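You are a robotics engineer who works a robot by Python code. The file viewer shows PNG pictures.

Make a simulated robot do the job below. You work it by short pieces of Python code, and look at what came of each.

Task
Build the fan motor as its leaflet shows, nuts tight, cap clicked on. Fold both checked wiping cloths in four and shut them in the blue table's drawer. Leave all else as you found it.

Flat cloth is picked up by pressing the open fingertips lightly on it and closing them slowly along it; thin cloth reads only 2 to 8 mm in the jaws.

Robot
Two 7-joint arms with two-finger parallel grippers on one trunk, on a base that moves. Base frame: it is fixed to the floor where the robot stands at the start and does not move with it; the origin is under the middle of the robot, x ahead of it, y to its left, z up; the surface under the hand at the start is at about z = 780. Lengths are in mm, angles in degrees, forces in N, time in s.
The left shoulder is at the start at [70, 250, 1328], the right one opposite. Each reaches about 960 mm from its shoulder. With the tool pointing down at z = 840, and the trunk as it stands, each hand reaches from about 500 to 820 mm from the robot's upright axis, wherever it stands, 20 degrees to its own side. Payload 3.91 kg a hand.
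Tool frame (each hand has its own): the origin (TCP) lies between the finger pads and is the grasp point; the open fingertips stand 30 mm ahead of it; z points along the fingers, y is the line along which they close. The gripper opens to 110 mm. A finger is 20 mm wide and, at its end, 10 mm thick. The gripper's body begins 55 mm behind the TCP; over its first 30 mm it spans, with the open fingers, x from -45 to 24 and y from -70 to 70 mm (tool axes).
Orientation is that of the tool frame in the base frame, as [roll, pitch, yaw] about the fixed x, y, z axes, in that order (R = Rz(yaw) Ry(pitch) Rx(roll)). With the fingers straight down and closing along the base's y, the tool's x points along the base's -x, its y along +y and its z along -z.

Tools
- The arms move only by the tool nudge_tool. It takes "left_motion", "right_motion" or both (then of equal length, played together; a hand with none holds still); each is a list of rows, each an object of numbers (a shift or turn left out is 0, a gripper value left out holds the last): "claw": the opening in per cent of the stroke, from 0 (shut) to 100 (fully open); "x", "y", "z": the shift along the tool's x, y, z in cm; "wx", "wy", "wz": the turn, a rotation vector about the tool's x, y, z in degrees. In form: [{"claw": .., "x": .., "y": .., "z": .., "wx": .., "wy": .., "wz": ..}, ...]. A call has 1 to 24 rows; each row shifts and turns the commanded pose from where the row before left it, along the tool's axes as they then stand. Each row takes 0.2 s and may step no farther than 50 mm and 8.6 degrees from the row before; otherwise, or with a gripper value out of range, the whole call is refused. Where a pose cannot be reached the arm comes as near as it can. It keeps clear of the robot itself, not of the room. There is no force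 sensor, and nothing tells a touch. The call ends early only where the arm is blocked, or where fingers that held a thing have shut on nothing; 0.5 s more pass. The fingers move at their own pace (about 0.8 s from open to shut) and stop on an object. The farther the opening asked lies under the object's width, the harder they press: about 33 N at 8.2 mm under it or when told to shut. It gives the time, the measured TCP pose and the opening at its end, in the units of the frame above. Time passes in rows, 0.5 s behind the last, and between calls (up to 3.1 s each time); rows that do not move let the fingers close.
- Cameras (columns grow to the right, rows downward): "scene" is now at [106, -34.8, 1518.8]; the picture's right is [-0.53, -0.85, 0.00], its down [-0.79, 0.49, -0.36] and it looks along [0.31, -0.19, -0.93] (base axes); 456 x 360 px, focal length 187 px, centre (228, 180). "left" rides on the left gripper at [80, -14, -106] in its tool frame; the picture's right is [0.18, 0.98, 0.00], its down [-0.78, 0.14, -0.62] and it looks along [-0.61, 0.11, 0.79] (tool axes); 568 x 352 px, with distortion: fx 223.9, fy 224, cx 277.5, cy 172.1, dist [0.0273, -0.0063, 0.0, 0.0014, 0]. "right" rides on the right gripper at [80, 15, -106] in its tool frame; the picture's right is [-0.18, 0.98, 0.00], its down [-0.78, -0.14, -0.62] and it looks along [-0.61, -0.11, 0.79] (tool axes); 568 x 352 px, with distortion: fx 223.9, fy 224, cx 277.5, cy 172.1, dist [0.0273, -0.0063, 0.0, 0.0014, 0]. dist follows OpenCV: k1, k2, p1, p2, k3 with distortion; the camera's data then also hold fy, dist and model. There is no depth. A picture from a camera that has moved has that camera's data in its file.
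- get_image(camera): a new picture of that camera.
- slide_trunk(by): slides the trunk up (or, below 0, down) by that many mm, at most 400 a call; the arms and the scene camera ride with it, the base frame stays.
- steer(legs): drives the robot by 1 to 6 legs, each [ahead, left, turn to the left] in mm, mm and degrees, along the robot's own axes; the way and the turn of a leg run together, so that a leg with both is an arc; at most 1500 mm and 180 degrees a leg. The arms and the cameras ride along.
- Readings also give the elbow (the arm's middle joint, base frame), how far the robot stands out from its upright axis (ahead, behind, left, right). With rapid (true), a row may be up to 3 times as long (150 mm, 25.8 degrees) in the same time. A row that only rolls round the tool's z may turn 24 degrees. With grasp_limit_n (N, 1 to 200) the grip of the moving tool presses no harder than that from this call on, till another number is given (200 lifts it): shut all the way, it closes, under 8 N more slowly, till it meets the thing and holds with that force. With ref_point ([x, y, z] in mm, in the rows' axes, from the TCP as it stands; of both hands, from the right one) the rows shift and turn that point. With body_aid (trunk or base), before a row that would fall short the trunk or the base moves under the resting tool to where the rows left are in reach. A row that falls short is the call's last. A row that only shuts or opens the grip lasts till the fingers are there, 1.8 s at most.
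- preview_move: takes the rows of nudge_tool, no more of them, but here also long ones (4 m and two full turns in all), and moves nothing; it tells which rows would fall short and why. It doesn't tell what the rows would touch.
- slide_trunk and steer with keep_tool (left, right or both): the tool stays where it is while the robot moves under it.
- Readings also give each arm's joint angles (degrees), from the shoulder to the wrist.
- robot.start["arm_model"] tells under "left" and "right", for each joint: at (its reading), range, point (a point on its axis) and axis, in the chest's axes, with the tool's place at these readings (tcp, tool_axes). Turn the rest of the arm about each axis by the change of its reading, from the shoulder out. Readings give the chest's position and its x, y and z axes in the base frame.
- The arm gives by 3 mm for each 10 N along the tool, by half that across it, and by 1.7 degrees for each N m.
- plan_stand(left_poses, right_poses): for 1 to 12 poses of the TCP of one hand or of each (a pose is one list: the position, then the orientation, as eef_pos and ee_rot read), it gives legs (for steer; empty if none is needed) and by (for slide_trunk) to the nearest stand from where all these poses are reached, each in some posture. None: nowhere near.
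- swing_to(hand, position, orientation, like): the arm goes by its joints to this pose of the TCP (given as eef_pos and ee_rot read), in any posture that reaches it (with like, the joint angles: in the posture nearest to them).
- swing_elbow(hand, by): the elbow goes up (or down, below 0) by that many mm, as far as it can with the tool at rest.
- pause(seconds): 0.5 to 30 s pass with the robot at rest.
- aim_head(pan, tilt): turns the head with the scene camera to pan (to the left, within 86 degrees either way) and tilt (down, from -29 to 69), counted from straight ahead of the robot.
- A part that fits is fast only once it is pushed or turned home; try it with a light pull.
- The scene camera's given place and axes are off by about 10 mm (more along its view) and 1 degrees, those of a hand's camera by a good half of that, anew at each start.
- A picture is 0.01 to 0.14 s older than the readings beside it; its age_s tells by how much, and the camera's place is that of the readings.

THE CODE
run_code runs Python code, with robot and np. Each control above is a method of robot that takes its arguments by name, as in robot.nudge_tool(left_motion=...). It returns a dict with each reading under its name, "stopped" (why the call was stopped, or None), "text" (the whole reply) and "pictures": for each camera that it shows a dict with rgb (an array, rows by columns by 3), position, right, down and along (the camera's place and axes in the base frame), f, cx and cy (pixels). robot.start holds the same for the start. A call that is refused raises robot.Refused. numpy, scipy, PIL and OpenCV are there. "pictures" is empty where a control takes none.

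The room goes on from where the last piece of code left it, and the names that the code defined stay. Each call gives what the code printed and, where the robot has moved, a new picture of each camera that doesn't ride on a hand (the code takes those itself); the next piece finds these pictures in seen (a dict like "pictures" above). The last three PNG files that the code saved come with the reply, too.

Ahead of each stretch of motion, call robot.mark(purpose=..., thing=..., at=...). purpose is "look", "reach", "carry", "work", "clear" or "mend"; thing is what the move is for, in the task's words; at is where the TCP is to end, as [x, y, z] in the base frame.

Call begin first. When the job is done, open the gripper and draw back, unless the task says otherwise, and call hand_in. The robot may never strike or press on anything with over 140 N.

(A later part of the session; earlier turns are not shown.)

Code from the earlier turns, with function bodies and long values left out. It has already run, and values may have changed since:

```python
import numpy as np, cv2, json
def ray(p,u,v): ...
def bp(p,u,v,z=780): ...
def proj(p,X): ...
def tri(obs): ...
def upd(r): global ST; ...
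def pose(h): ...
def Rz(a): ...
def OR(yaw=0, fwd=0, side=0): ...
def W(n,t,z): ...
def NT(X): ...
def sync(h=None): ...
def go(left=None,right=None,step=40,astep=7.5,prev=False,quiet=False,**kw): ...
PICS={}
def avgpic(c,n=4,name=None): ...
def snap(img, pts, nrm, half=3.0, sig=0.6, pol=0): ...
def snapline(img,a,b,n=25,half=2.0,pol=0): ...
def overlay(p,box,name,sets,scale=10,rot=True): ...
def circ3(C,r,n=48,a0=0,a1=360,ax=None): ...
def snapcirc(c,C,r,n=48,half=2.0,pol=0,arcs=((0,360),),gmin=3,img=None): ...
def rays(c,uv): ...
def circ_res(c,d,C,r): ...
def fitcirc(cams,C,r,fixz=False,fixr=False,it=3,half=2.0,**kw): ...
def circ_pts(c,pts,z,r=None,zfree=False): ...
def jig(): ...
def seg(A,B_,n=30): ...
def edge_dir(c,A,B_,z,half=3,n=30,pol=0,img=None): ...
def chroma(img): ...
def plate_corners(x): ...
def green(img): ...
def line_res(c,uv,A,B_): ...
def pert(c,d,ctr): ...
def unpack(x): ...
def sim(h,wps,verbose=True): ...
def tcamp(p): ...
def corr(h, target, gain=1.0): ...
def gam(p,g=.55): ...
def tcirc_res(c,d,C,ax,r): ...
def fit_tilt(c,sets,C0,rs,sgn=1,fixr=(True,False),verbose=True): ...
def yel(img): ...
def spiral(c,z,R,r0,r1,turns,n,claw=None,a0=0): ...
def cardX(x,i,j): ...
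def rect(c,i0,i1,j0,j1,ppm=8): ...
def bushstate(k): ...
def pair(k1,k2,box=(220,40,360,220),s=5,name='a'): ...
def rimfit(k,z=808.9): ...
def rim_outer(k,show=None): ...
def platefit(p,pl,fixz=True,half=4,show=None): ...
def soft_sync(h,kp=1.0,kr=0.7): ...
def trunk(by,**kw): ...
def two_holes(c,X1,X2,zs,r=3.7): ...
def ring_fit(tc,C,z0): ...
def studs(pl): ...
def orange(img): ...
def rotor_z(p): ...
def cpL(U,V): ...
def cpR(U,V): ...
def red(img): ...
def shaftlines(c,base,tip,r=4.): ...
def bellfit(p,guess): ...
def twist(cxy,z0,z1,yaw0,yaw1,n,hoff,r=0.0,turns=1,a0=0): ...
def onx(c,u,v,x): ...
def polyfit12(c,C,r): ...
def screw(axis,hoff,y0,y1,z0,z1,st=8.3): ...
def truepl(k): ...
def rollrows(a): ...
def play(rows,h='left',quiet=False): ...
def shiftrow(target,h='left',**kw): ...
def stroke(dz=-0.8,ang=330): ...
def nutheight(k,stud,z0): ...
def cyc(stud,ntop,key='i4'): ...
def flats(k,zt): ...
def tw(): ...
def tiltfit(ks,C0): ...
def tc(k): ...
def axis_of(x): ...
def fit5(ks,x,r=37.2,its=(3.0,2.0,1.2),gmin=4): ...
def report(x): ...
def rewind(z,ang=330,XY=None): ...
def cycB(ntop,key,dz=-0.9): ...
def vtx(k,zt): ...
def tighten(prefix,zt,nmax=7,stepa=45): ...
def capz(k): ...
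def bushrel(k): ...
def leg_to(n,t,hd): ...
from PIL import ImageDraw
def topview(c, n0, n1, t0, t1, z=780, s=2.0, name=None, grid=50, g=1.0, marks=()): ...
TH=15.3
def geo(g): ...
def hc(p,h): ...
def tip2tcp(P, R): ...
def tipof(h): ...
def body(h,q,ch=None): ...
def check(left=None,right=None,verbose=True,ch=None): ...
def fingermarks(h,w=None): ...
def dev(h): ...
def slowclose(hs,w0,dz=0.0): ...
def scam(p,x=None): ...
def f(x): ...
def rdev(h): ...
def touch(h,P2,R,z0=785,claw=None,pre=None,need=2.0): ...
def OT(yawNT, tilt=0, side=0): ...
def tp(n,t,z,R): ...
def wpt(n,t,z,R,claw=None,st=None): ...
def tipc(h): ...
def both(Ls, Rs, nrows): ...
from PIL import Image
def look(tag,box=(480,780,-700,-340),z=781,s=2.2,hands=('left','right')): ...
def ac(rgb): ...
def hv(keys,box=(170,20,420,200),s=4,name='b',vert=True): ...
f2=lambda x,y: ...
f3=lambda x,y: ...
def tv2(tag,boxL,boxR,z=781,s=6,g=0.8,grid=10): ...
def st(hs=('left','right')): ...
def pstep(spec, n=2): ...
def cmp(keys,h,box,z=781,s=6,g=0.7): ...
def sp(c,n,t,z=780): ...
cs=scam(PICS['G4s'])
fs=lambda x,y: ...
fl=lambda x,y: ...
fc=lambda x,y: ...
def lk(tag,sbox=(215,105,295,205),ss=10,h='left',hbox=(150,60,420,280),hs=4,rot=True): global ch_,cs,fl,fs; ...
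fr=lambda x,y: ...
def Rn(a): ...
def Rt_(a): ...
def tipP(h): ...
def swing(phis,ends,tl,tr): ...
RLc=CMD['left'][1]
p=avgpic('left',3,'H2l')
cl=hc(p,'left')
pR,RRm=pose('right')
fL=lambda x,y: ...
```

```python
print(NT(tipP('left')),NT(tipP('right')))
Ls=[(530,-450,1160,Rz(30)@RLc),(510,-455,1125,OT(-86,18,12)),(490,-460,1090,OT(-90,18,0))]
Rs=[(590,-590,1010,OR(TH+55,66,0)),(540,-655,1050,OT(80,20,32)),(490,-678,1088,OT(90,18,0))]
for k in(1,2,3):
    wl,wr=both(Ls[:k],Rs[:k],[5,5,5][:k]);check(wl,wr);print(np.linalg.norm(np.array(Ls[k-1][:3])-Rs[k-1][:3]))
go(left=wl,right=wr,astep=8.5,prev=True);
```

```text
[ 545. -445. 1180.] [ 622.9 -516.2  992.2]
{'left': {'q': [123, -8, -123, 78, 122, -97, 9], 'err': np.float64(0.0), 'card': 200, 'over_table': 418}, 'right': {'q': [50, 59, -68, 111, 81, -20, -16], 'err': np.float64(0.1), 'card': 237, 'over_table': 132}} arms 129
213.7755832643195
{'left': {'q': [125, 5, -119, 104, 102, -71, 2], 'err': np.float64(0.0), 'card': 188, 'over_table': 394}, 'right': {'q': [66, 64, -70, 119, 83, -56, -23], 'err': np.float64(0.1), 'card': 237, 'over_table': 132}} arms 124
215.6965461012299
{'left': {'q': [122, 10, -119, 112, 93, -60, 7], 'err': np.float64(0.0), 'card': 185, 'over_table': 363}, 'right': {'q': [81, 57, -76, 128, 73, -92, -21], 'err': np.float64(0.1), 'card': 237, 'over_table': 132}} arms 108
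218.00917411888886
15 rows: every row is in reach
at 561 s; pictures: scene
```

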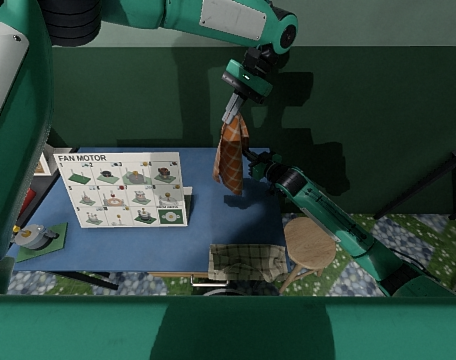

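```python
robot.mark(purpose='carry',thing='orange checked cloth: hang it flat between both hands',at=list(map(float,wr[-1][0])))
go(left=wl,right=wr,astep=8.5);st()
```

```text
left pos [ 585.4 -315.9 1119.6] NT [ 481.3 -459.2 1119.6] rpy [162.0, -0.1, 105.5] w 2.0 | meas-cmd [0.5 1.  0.5] [0.1 0.  0.2] q [122.4, 10.4, -119.4, 112.8, 93.4, -60.3, 7.8] elb [405.0, -31.0, 1483.0]
right pos [ 641.8 -525.7 1116.6] NT [ 480.3 -676.4 1116.6] rpy [-161.8, -0.1, -74.6] w 2.0 | meas-cmd [-0.6  1.5 -0.5] [-0.  -0.2  0.1] q [92.2, 57.4, -88.9, 128.3, 75.2, -85.7, -18.5] elb [537.0, -908.9, 1288.0]
l tip [ 490.8 -459.1 1090.5] dev [0.5 1.  0.5] rdev [ 0.    0.16 -0.16] w 2.0 | r tip [ 489.9 -676.5 1087.5] dev [-0.6  1.5 -0.5] rdev [ 0.2   0.06 -0.13] w 2.0
at 565 s; pictures: scene
```

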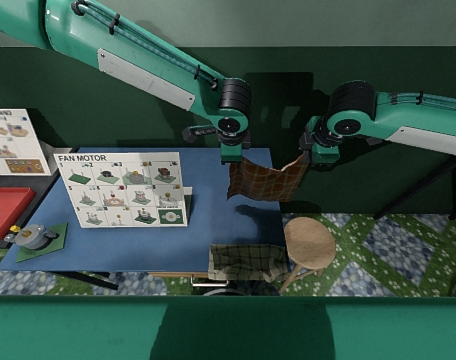

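```python
lk('H4',sbox=(215,135,315,225),ss=11,h='right',hbox=(130,0,440,230),hs=3,rot=False)
p=avgpic('left',3,'H4l');cl=hc(p,'left');Image.fromarray(gam(p)['rgb']).crop((130,0,440,230)).resize((930,690),Image.BICUBIC).save('c.png')
```

```text
at 566 s; pictures: b.png, a.png, c.png
```

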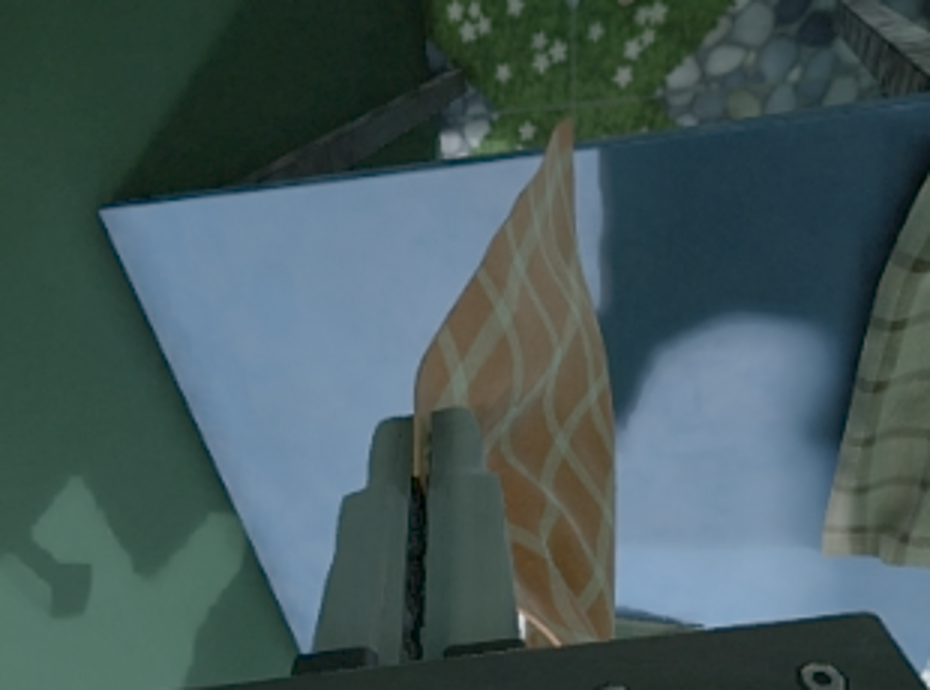

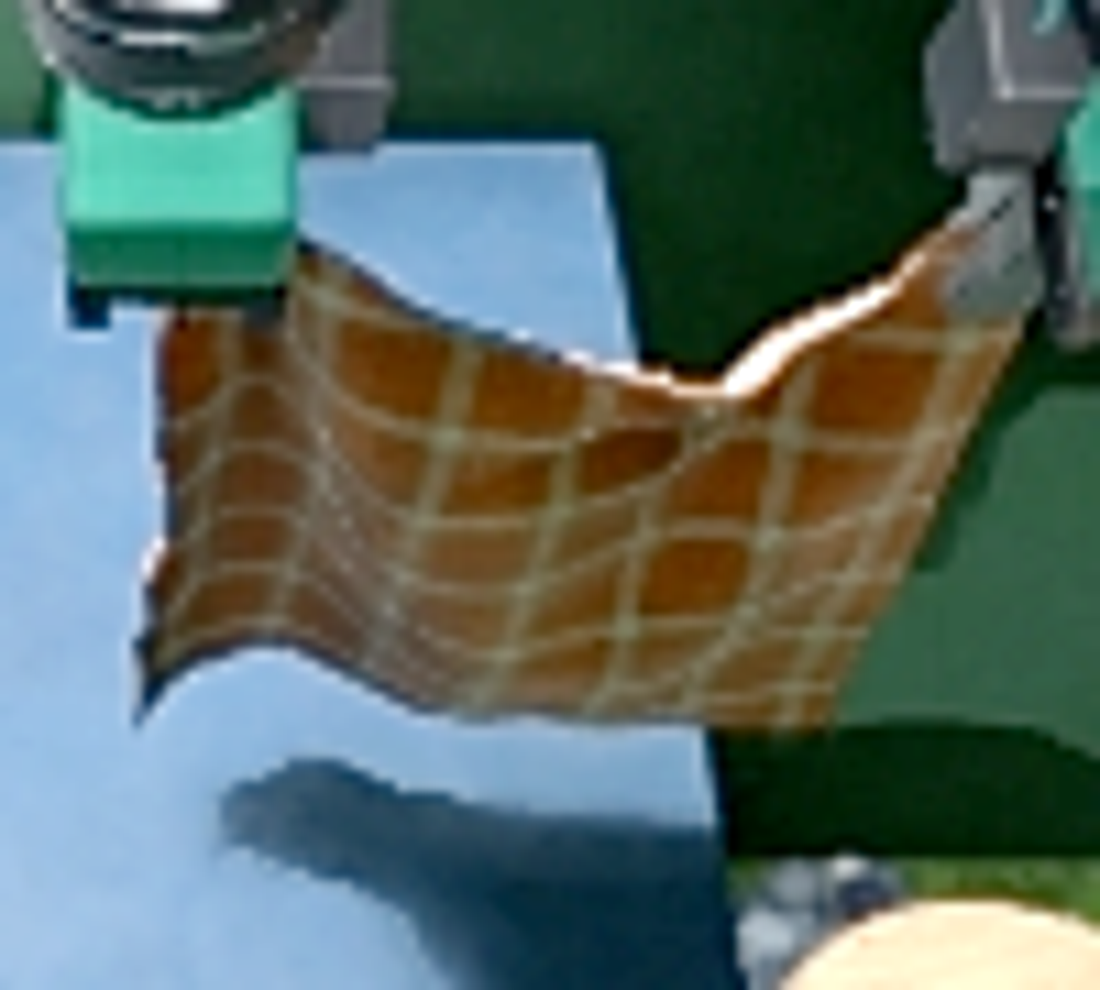

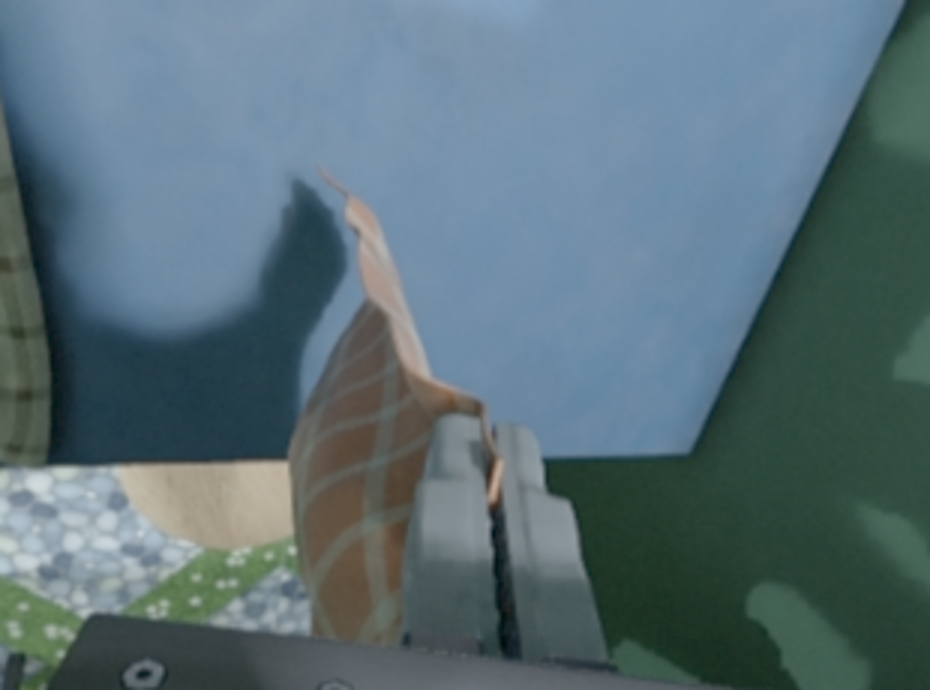

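```python
fL=lambda x,y:(130+x/3-.5,y/3-.5)
X1,r=tri([(cs,*fs(138,722)),(cl,*fL(320,163))]);print('BL',NT(X1),r,np.linalg.norm(X1-tipof('left')))
X2,r=tri([(cs,*fs(826,727)),(ch_,*fl(570,118))]);print('BR',NT(X2),r,np.linalg.norm(X2-tipof('right')),np.linalg.norm(X1-X2))
Q=[]
for a,b in [((955,340),(457,385)),((918,443),(497,297)),((880,522),(518,255))]:
    X,r=tri([(cs,*fs(*a)),(ch_,*fl(*b))]);Q.append(X);print(NT(X),r)
print([np.linalg.norm(Q[i+1]-Q[i]) for i in range(2)])
```

```text
BL [ 493.2 -447.6  850.7] [array([-0.5,  0.3]), array([0.7, 1.7])] 240.0420328337644
BR [ 497.4 -702.1  844.1] [array([-0.2, -0.2]), array([ 0.5, -0.6])] 244.9264853805812 254.6436897085916
[ 490.2 -680.2 1065.2] [array([0.1, 0.2]), array([-0.9,  0.6])]
[ 491.3 -684.3 1017.5] [array([0.1, 0.2]), array([-0.7,  0.5])]
[ 493.2 -684.   977.2] [array([-0.1, -0.2]), array([ 0.5, -0.4])]
[np.float64(47.846121831385), np.float64(40.42594622082344)]
at 566 s; pictures: none, as the robot has not moved
```

```python
tL,tR=-441,-689
Ls=[(462,tL,1058,OT(-90,16)),(458,tL,1028,OT(-90,12)),(500,tL,985,OT(-90,8)),(575,tL,925,OT(-90,4)),(645,tL,868,OT(-90,2))]
Rs=[(462,tR,1058,OT(90,16)),(458,tR,1028,OT(90,12)),(500,tR,985,OT(90,8)),(575,tR,925,OT(90,4)),(645,tR,868,OT(90,2))]
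wl,wr=both(Ls,Rs,[3,2,3,5,5]);check(wl,wr)
r=go(left=wl,right=wr,prev=True)
```

```text
{'left': {'q': [90, 4, -123, 65, 104, -59, -32], 'err': np.float64(0.0), 'card': 35, 'over_table': 159}, 'right': {'q': [76, 37, -96, 79, 80, -72, -46], 'err': np.float64(0.0), 'card': 352, 'over_table': 159}} arms 118
18 rows: every row is in reach
at 566 s; pictures: scene
```

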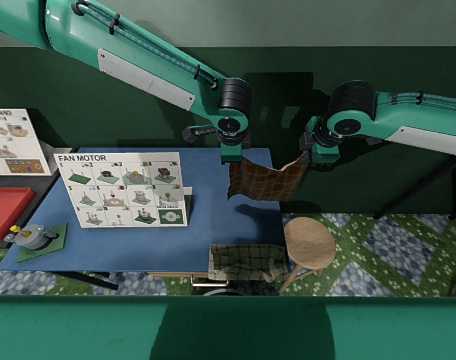

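```python
robot.mark(purpose='work',thing='orange checked cloth: lay it flat for the first fold',at=list(map(float,wr[-1][0])))
go(left=wl,right=wr,astep=8.5);st()
look('H5',box=(400,800,-760,-380))
```

```text
left pos [ 737.8 -254.7  898.5] NT [ 644.4 -440.4  898.5] rpy [177.8, -0.1, 105.6] w 2.0 | meas-cmd [ 0.3  0.8 -0.1] [ 0.1 -0.2  0.3] q [90.6, 4.5, -123.2, 66.5, 102.7, -58.9, -30.8] elb [473.0, -54.1, 1271.2]
right pos [ 803.5 -495.   898.5] NT [ 644.4 -689.5  898.5] rpy [-177.9, -0.1, -74.7] w 2.0 | meas-cmd [ 0.6 -0.3 -0.1] [-0.1 -0.1  0. ] q [76.2, 37.7, -96.1, 79.8, 79.6, -72.3, -45.3] elb [594.0, -792.1, 1198.1]
l tip [ 645.6 -440.3  867.9] dev [ 0.3  0.8 -0.1] rdev [-0.2   0.11 -0.3 ] w 2.0 | r tip [ 645.5 -689.5  867.9] dev [ 0.6 -0.3 -0.1] rdev [ 0.1  0.1 -0. ] w 2.0
at 571 s; pictures: scene, a.png, b.png
```

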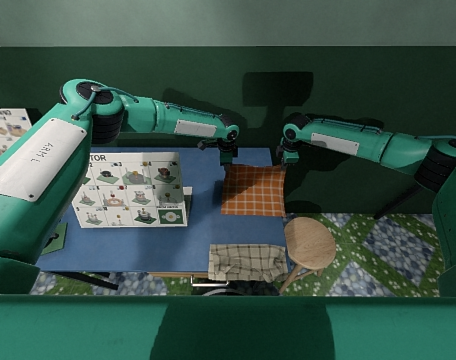

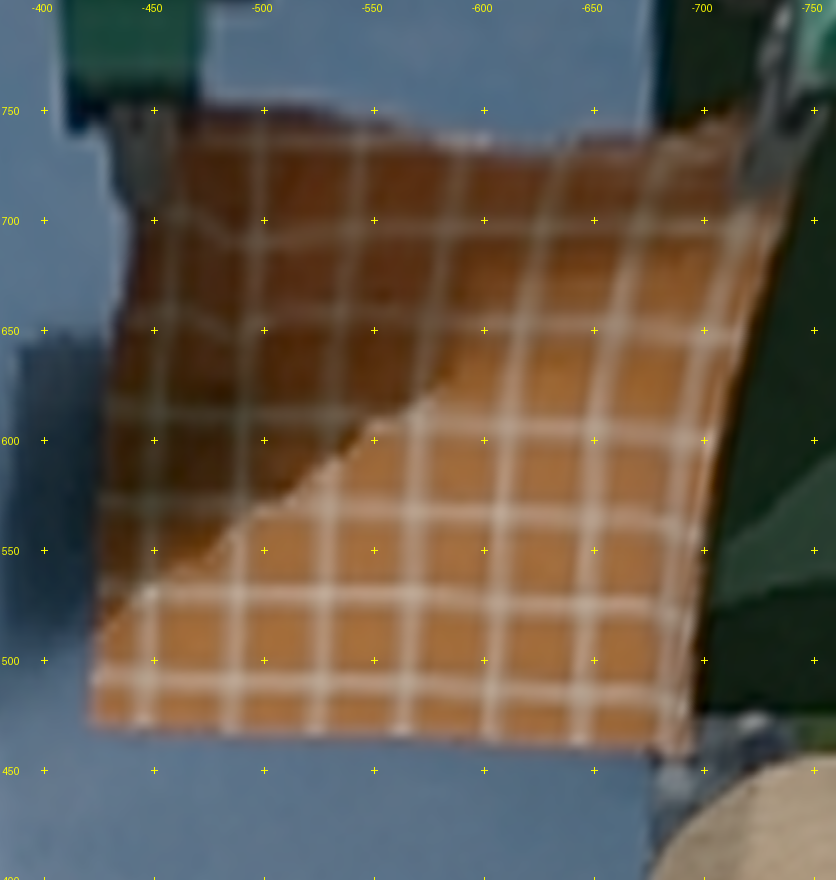

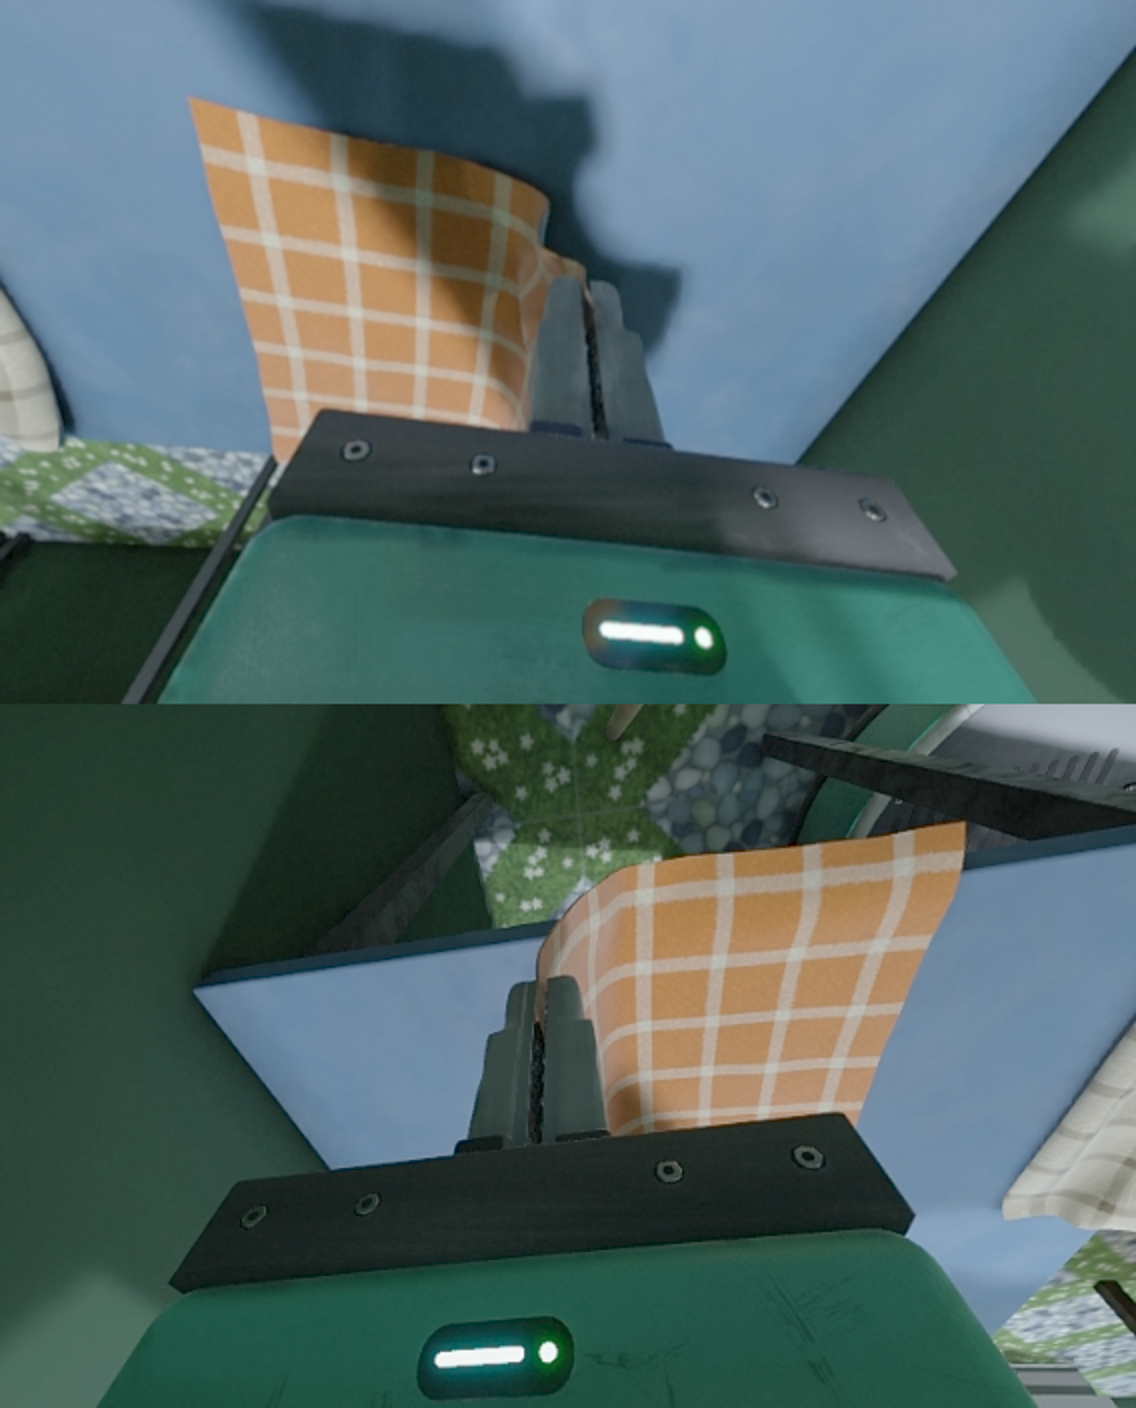

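```python
cl=hc(PICS['H5l'],'left');cr=hc(PICS['H5r'],'right');cs=scam(PICS['H5s'])
print(NT(bp(cl,189/2-.5,97/2-.5,781)),NT(bp(cr,966/2-.5,118/2-.5,779)),'table edge',NT(bp(cr,1050/2,(853-704)/2,779.5)),NT(bp(cr,400/2,(958-704)/2,779.5)))
Ls=[(603,-439,877,OT(-92,12)),(555,-437,860,OT(-92,24)),(512,-436,822,OT(-93,35))]
Rs=[(593,-689,877,OT(88,12)),(543,-688,860,OT(88,24)),(499,-687,822,OT(87,35))]
wl,wr=both(Ls,Rs,[3,3,4]);check(wl,wr)
robot.mark(purpose='work',thing='orange checked cloth: first fold',at=list(map(float,tp(479,-686,793,OT(87,40)))))
go(left=wl,right=wr,astep=8.5);st()
look('H6',box=(400,700,-760,-380))
```

```text
[ 475.  -416.3  781. ] [ 462.8 -698.3  779. ] table edge [ 422.5 -677.9  779.5] [ 736.1 -675.5  779.5]
{'left': {'q': [90, 4, -136, 105, 37, -64, 36], 'err': np.float64(0.0), 'card': 33, 'over_table': 69}, 'right': {'q': [59, 55, -101, 119, 17, -63, 2], 'err': np.float64(0.0), 'card': 349, 'over_table': 69}} arms 139
left pos [ 592.6 -290.4  847.1] NT [ 495.  -436.5  847.1] rpy [145.2, -1.8, 103.2] w 2.0 | meas-cmd [ 0.6 -0.3  0. ] [0.  0.2 0.4] q [83.4, 9.7, -127.6, 105.2, 34.1, -69.3, 28.5] elb [456.0, -20.0, 1221.0]
right pos [ 645.4 -536.2  846.7] NT [ 481.  -687.5  846.7] rpy [-144.8, 1.5, -76.9] w 2.0 | meas-cmd [-0.3 -0.6 -0.4] [-0.2 -0.3  0.3] q [60.4, 54.6, -102.9, 119.2, 16.1, -63.2, 3.0] elb [515.1, -903.1, 1153.0]
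l tip [ 512.1 -445.7  821.7] dev [ 0.6 -0.3  0. ] rdev [ 0.17  0.27 -0.25] w 2.0 | r tip [ 498.3 -696.9  821.5] dev [-0.3 -0.6 -0.4] rdev [ 0.23  0.03 -0.34] w 2.0
at 574 s; pictures: scene, a.png, b.png
```

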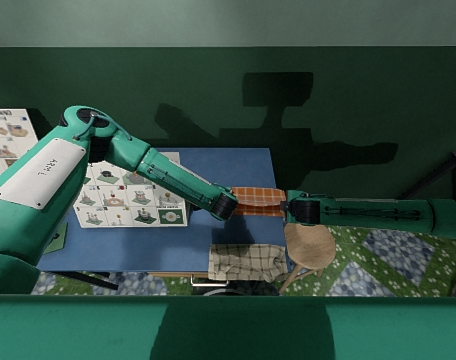

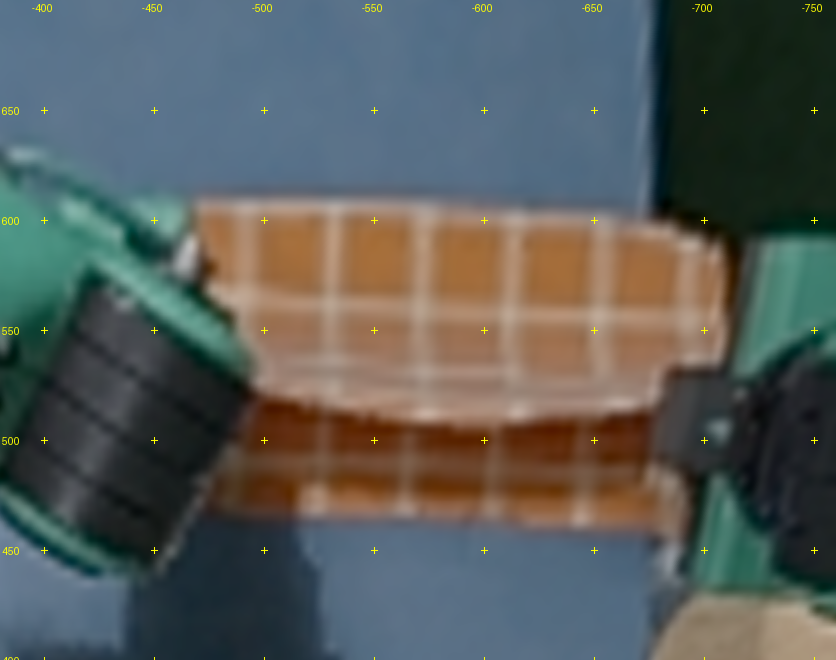

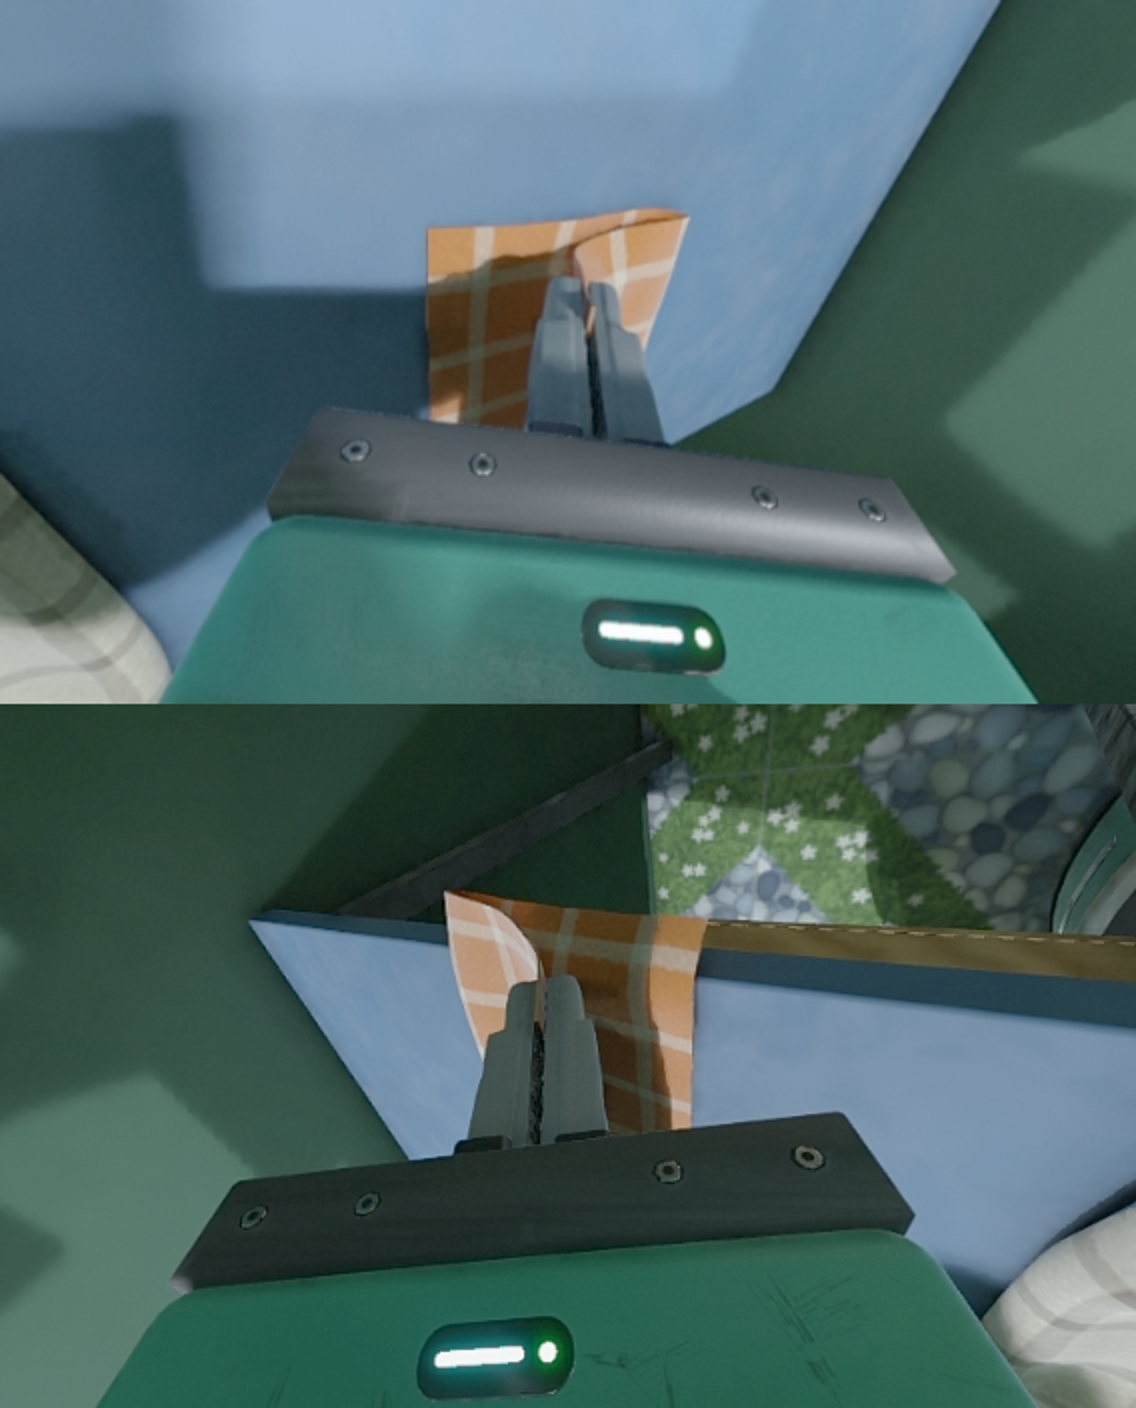

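```python
cl=hc(PICS['H6l'],'left');cr=hc(PICS['H6r'],'right')
print(NT(bp(cl,427/2-.25,228/2-.25,781)),NT(bp(cr,706/2-.25,216/2-.25,779)),'fold ends',NT(bp(cl,688/2,217/2,786)),NT(bp(cr,445/2,188/2,784)))
def onplane(c,h,u,v,ax,val):
    p_,R_=pose(h);d_=R_.T@ray(c,u,v);o_=R_.T@(c['position']-p_);return (o_+d_*(val-o_[ax])/d_[ax]).round(1)
print(onplane(cl,'left',590/2,338/2,0,13),onplane(cr,'right',540/2,326/2,0,11))
hv(['H6l','H6r'],box=(240,110,330,190),s=9,vert=False)
```

```text
[ 472.1 -417.6  781. ] [ 457.8 -700.5  779. ] fold ends [ 610.6 -428.7  786. ] [ 581.8 -709.7  784. ]
[13.  -0.4 -6.5] [11.   0.1 -2.3]
at 574 s; pictures: b.png
```

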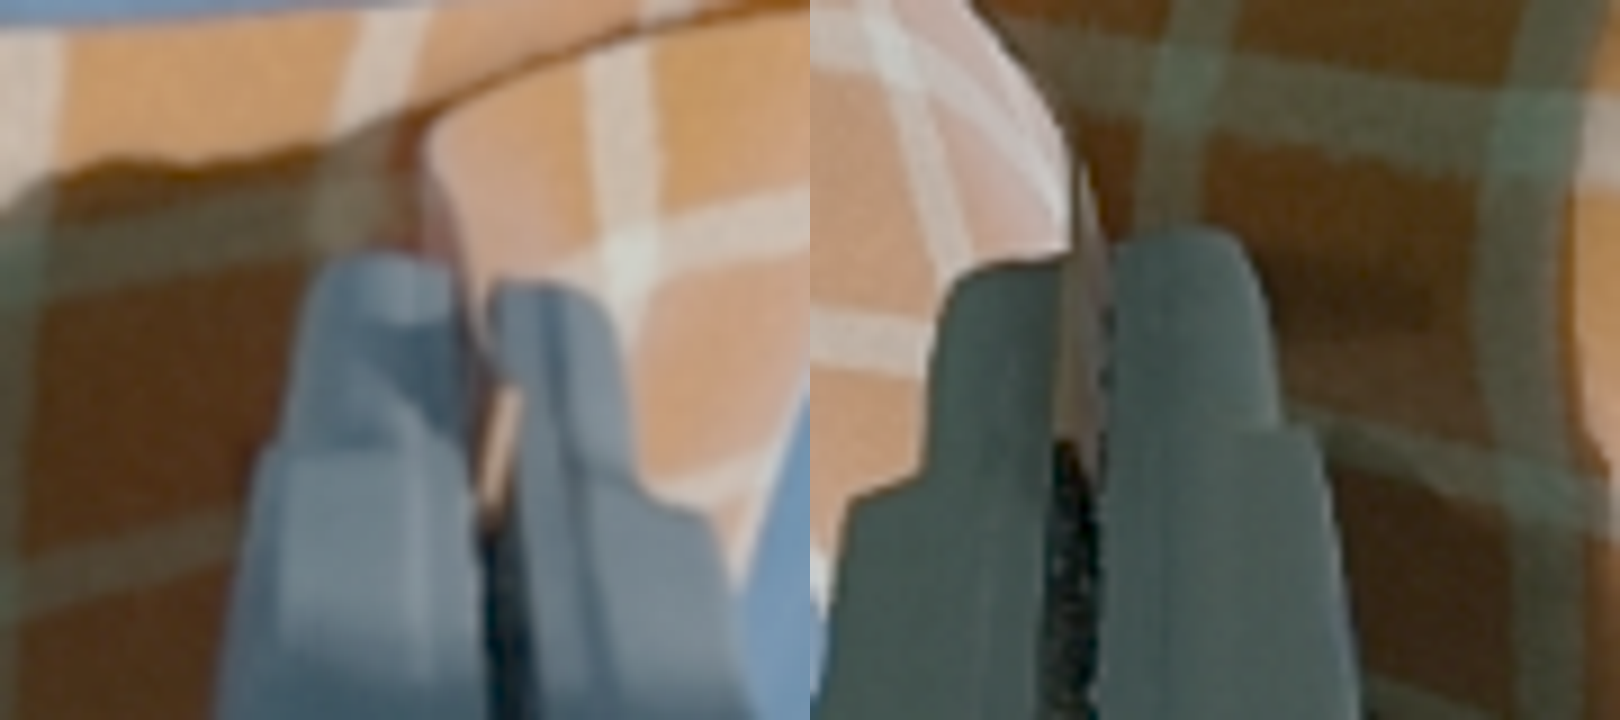

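```python
RL=OT(-93,40);RR=OT(87,40)
wl,wr=both([(494,-432.5,793,RL)],[(482,-690,792,RR)],[3]);go(left=wl,right=wr,quiet=True);st()
robot.mark(purpose='clear',thing='orange checked cloth',at=list(map(float,tp(440,-740,850,RR))))
upd(robot.nudge_tool(left_motion=[{'claw':13}],right_motion=[{'claw':13}]))
Ls=[(476,-432,803,RL),(450,-428,825,RL),(420,-410,880,OT(-80,25))];Rs=[(464,-691,802,RR),(440,-696,824,RR),(440,-750,860,OT(87,25,15))]
wl,wr=both(Ls,Rs,[2,1,3]);check(wl,wr);go(left=wl,right=wr,astep=8.5)
look('H7',box=(400,700,-760,-380))
```

```text
l tip [ 494.4 -442.   793. ] dev [ 0.8 -0.1  0.4] rdev [-0.03  0.34  0.02] w 2.0 | r tip [ 482.3 -699.5  791.3] dev [ 0.7 -0.1 -0.3] rdev [-0.07 -0.23 -0.32] w 2.0
{'left': {'q': [81, 19, -116, 122, 42, -80, 35], 'err': np.float64(0.0), 'card': 81, 'over_table': 36}, 'right': {'q': [66, 74, -104, 125, 40, -40, -12], 'err': np.float64(0.0), 'card': 362, 'over_table': 36}} arms 148
left pos [ 500.7 -288.   907.7] NT [ 407.  -409.9  907.7] rpy [155.4, 4.1, 114.6] w 14.0 | meas-cmd [-0.1  0.1 -0. ] [0.1 0.1 0.2] q [81.8, 19.2, -116.8, 122.6, 42.5, -80.0, 35.6] elb [424.9, 36.9, 1214.0]
right pos [ 612.  -618.5  887.4] NT [ 427.1 -758.1  887.4] rpy [-155.8, 16.4, -77.3] w 14.0 | meas-cmd [ 0.3 -0.9  0.6] [0.1 0.1 0.2] q [65.9, 74.9, -104.1, 125.5, 39.7, -40.6, -12.2] elb [434.0, -993.8, 1224.1]
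at 577 s; pictures: scene, a.png, b.png
```

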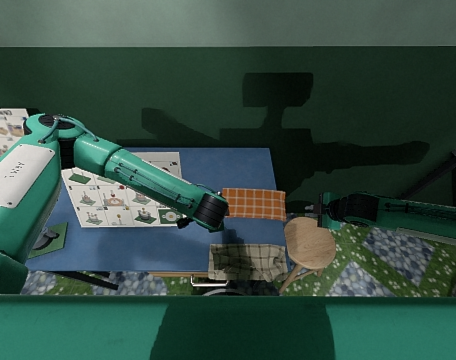

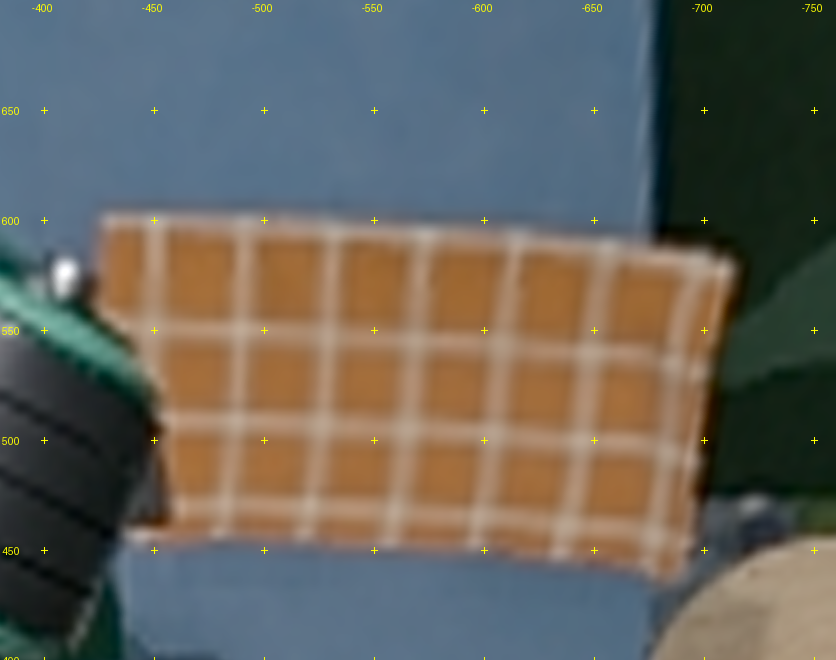

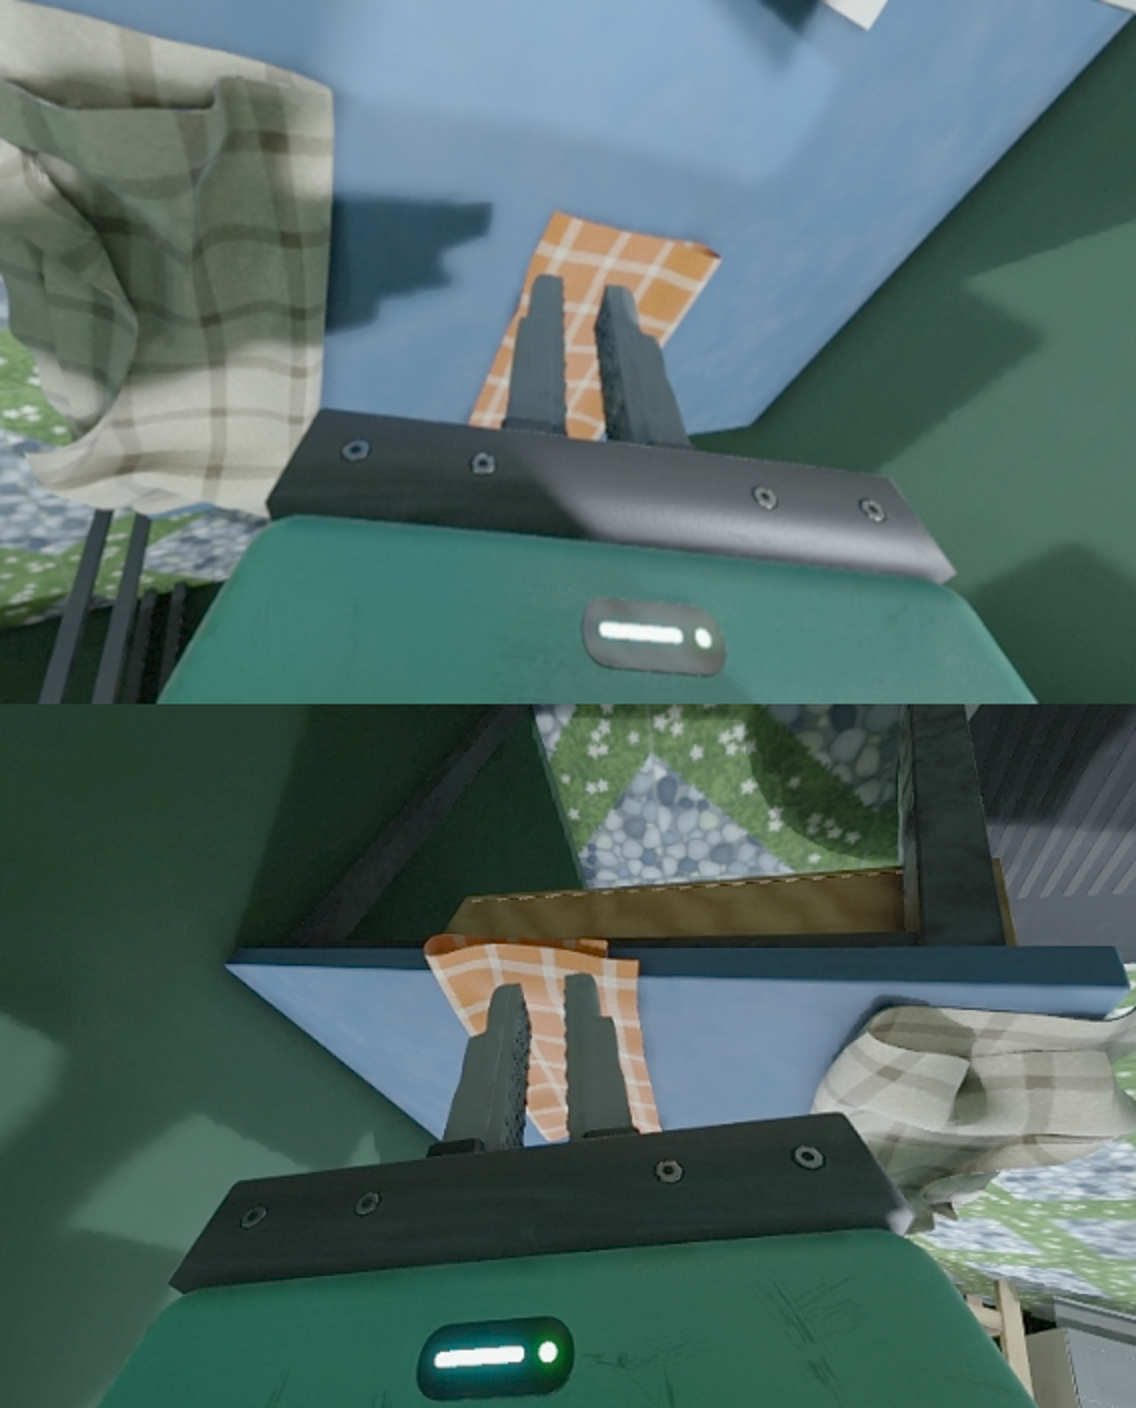

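```python
cr=hc(PICS['H7r'],'right');cs=scam(PICS['H7s']);cl=hc(PICS['H7l'],'left')
for nm,a,b in [('top corner',(438,-690),(638,961)),('fold end',(582,-714),(428,947))]:
    X,r=tri([(cs,*sp(cs,*a,782)),(cr,b[0]/2-.25,(b[1]-704)/2-.25)]);print(nm,NT(X),r)
print('left end',NT(bp(cl,555/2,212/2,782)),NT(bp(cl,720/2,258/2,788)))
RG=OT(-4,0,65)
Rs=[(480,-770,845,OT(45,15,45),30),(513,-735,809,RG,46)]
Ls=[(400,-380,890,OT(-75,20)),(380,-345,890,OT(-70,15))]
wl,wr=both(Ls,Rs,[7,7]);check(wl,wr);go(left=wl,right=wr,astep=8.5,prev=True)
Rs2=Rs+[(517,-680,783,RG),(510,-790,870,OT(-4,0,50)),(512,-700,890,OT(-4,5,15)),(520,-590,800,OT(-4,12,-25))]
for k in(3,4,5,6):
    w1,w2=both(Ls+[Ls[-1]]*(k-2),Rs2[:k],[7,7,3,5,5,5][:k]);check(w1,w2)
```

```text
top corner [ 438.8 -690.6  780.1] [array([0., 0.]), array([-0.,  0.])]
fold end [ 573.6 -709.6  790.1] [array([-0.2,  0.6]), array([-2.2,  0.3])]
left end [ 458.7 -417.6  782. ] [ 602.4 -428.6  788. ]
{'left': {'q': [82, 31, -115, 130, 50, -77, 38], 'err': np.float64(0.0), 'card': 97, 'over_table': 147}, 'right': {'q': [53, 56, -93, 72, 160, -60, -27], 'err': np.float64(0.0), 'card': 442, 'over_table': -2}} arms 267
21 rows: every row is in reach
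{'left': {'q': [82, 31, -115, 130, 50, -77, 38], 'err': np.float64(0.0), 'card': 97, 'over_table': 147}, 'right': {'q': [52, 51, -94, 72, 160, -54, -27], 'err': np.float64(0.0), 'card': 386, 'over_table': -28}} arms 267
{'left': {'q': [82, 31, -115, 130, 50, -77, 38], 'err': np.float64(0.0), 'card': 97, 'over_table': 147}, 'right': {'q': [67, 66, -100, 84, 144, -56, -11], 'err': np.float64(0.0), 'card': 386, 'over_table': -28}} arms 267
{'left': {'q': [82, 31, -115, 130, 50, -77, 38], 'err': np.float64(0.0), 'card': 97, 'over_table': 147}, 'right': {'q': [88, 57, -115, 108, 86, -50, 55], 'err': np.float64(0.0), 'card': 363, 'over_table': -28}} arms 267
{'left': {'q': [82, 31, -115, 130, 50, -77, 38], 'err': np.float64(0.0), 'card': 97, 'over_table': 147}, 'right': {'q': [82, 18, -124, 95, 62, -79, 92], 'err': np.float64(0.0), 'card': 166, 'over_table': -28}} arms 87
at 577 s; pictures: scene
```

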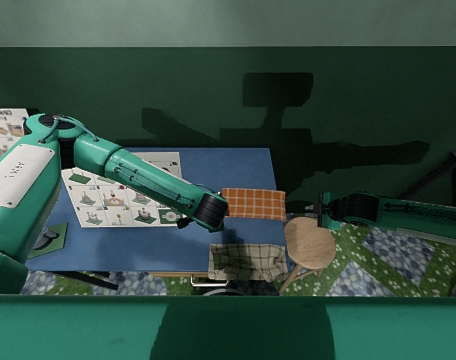

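```python
robot.mark(purpose='reach',thing='orange checked cloth: overhanging end, both layers',at=list(map(float,tp(517,-680,783,RG))))
go(left=wl,right=wr,astep=8.5)
p=avgpic('right',3,'H8r');cr=hc(p,'right')
im=Image.fromarray(gam(p)['rgb']).resize((1420,880),Image.BICUBIC);d=ImageDraw.Draw(im)
for X in [W(n,-677,779.5) for n in range(440,620,20)]:
    u,v=proj(cr,X)[0]*2.5+.75;d.ellipse([u-3,v-3,u+3,v+3],outline='red')
im.rotate(-90,expand=True).save('b.png')
topview(scam(avgpic('scene',4,'H8s')),400,700,-760,-380,782,2.2,'a',g=0.7);
```

```text
left pos [ 450.3 -234.4  919.4] NT [ 372.5 -344.9  919.4] rpy [165.8, 4.9, 124.9] w 14.0 | meas-cmd [ 0.4  0.2 -0.2] [0.2 0.  0.2] q [81.4, 31.5, -114.6, 130.3, 49.7, -77.7, 37.9] elb [371.9, 104.1, 1218.0]
right pos [ 696.4 -600.2  822.2] NT [ 513.3 -762.7  822.2] rpy [115.4, -3.7, -166.1] w 46.0 | meas-cmd [0.3 0.1 0.3] [-0.4 -0.   0.3] q [42.0, 56.2, -74.7, 72.7, 147.3, -62.4, -20.0] elb [469.0, -923.0, 1105.0]
at 582 s; pictures: scene, b.png, a.png
```

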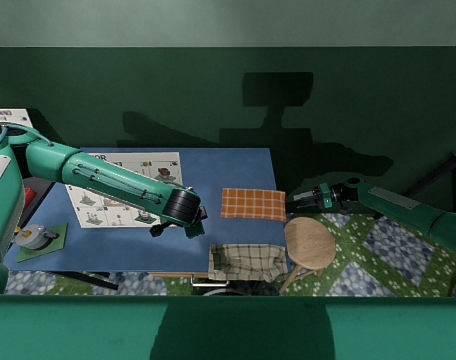

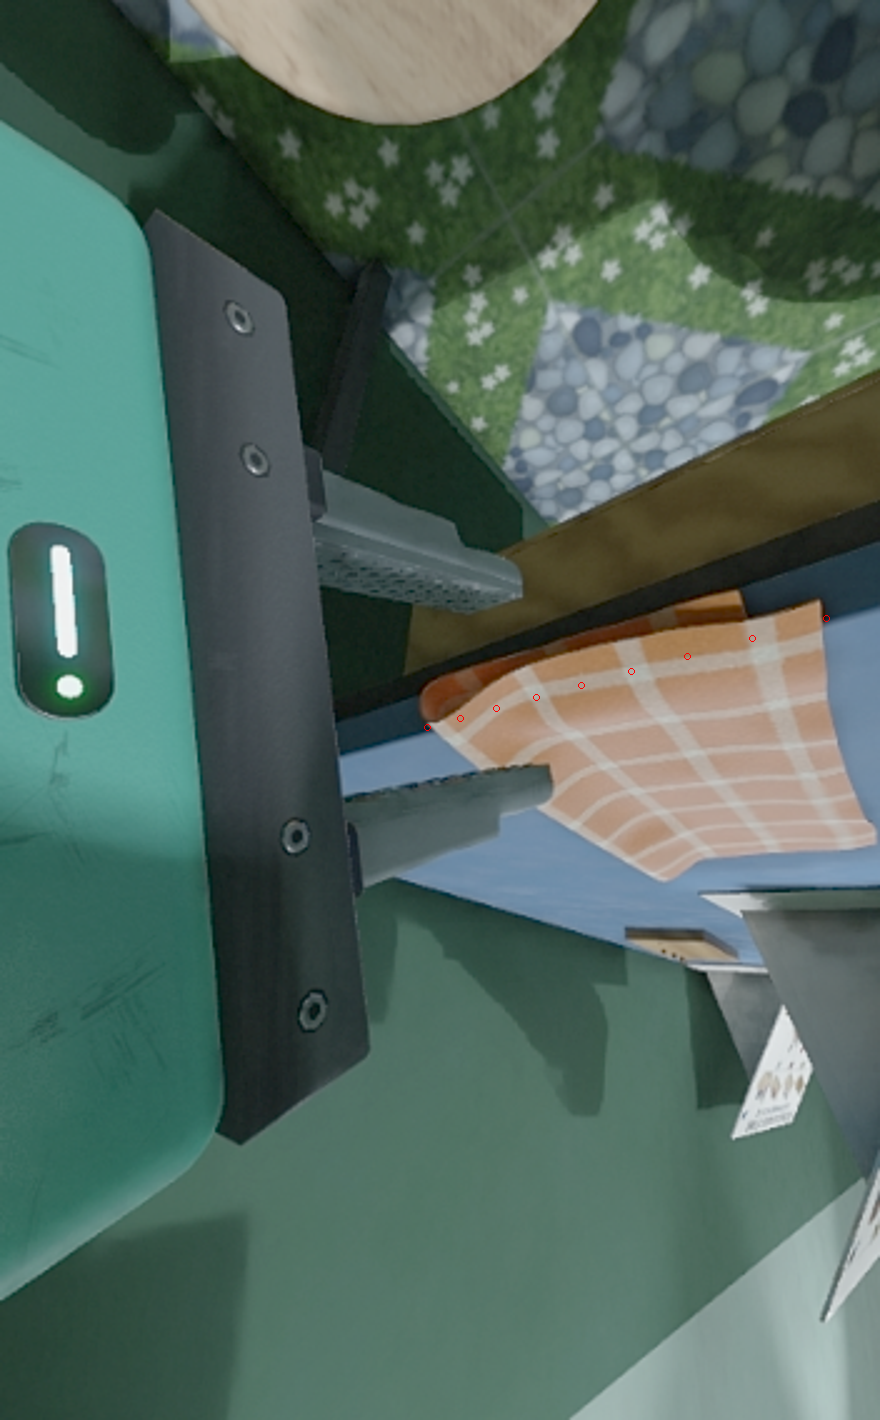

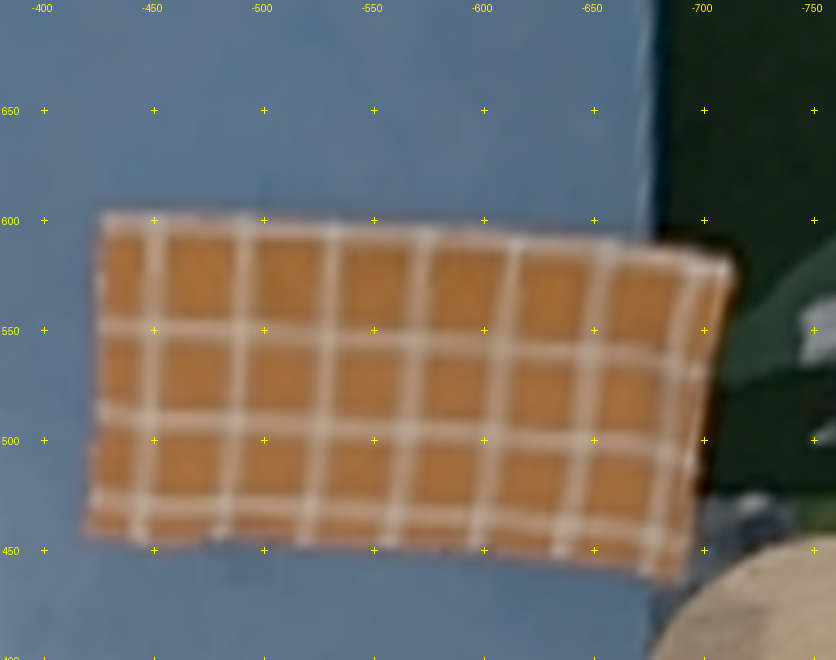

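```python
go(right=[wpt(516,-695,790,RG,None,25.),wpt(517,-680.5,783,RG,None,10.)],quiet=True);st(('right',))
p=avgpic('right',2,'H9a')
upd(robot.nudge_tool(right_motion=[{'claw':28},{'claw':14},{'claw':0}]));st(('right',))
p=avgpic('right',2,'H9b')
Image.fromarray(np.hstack([np.array(Image.fromarray(gam(PICS[k])['rgb']).crop((190,40,370,230)).resize((720,760),Image.BICUBIC).rotate(90,expand=True)) for k in('H9a','H9b')])).save('b.png')
```

```text
r tip [ 526.  -680.8  781.9] dev [-0.2 -0.1 -0.3] rdev [0.27 0.34 0.03] w 46.0
r tip [ 526.9 -680.4  784. ] dev [0.5 0.4 1.5] rdev [-0.14  0.17 -0.33] w 3.0
at 584 s; pictures: scene, b.png
```

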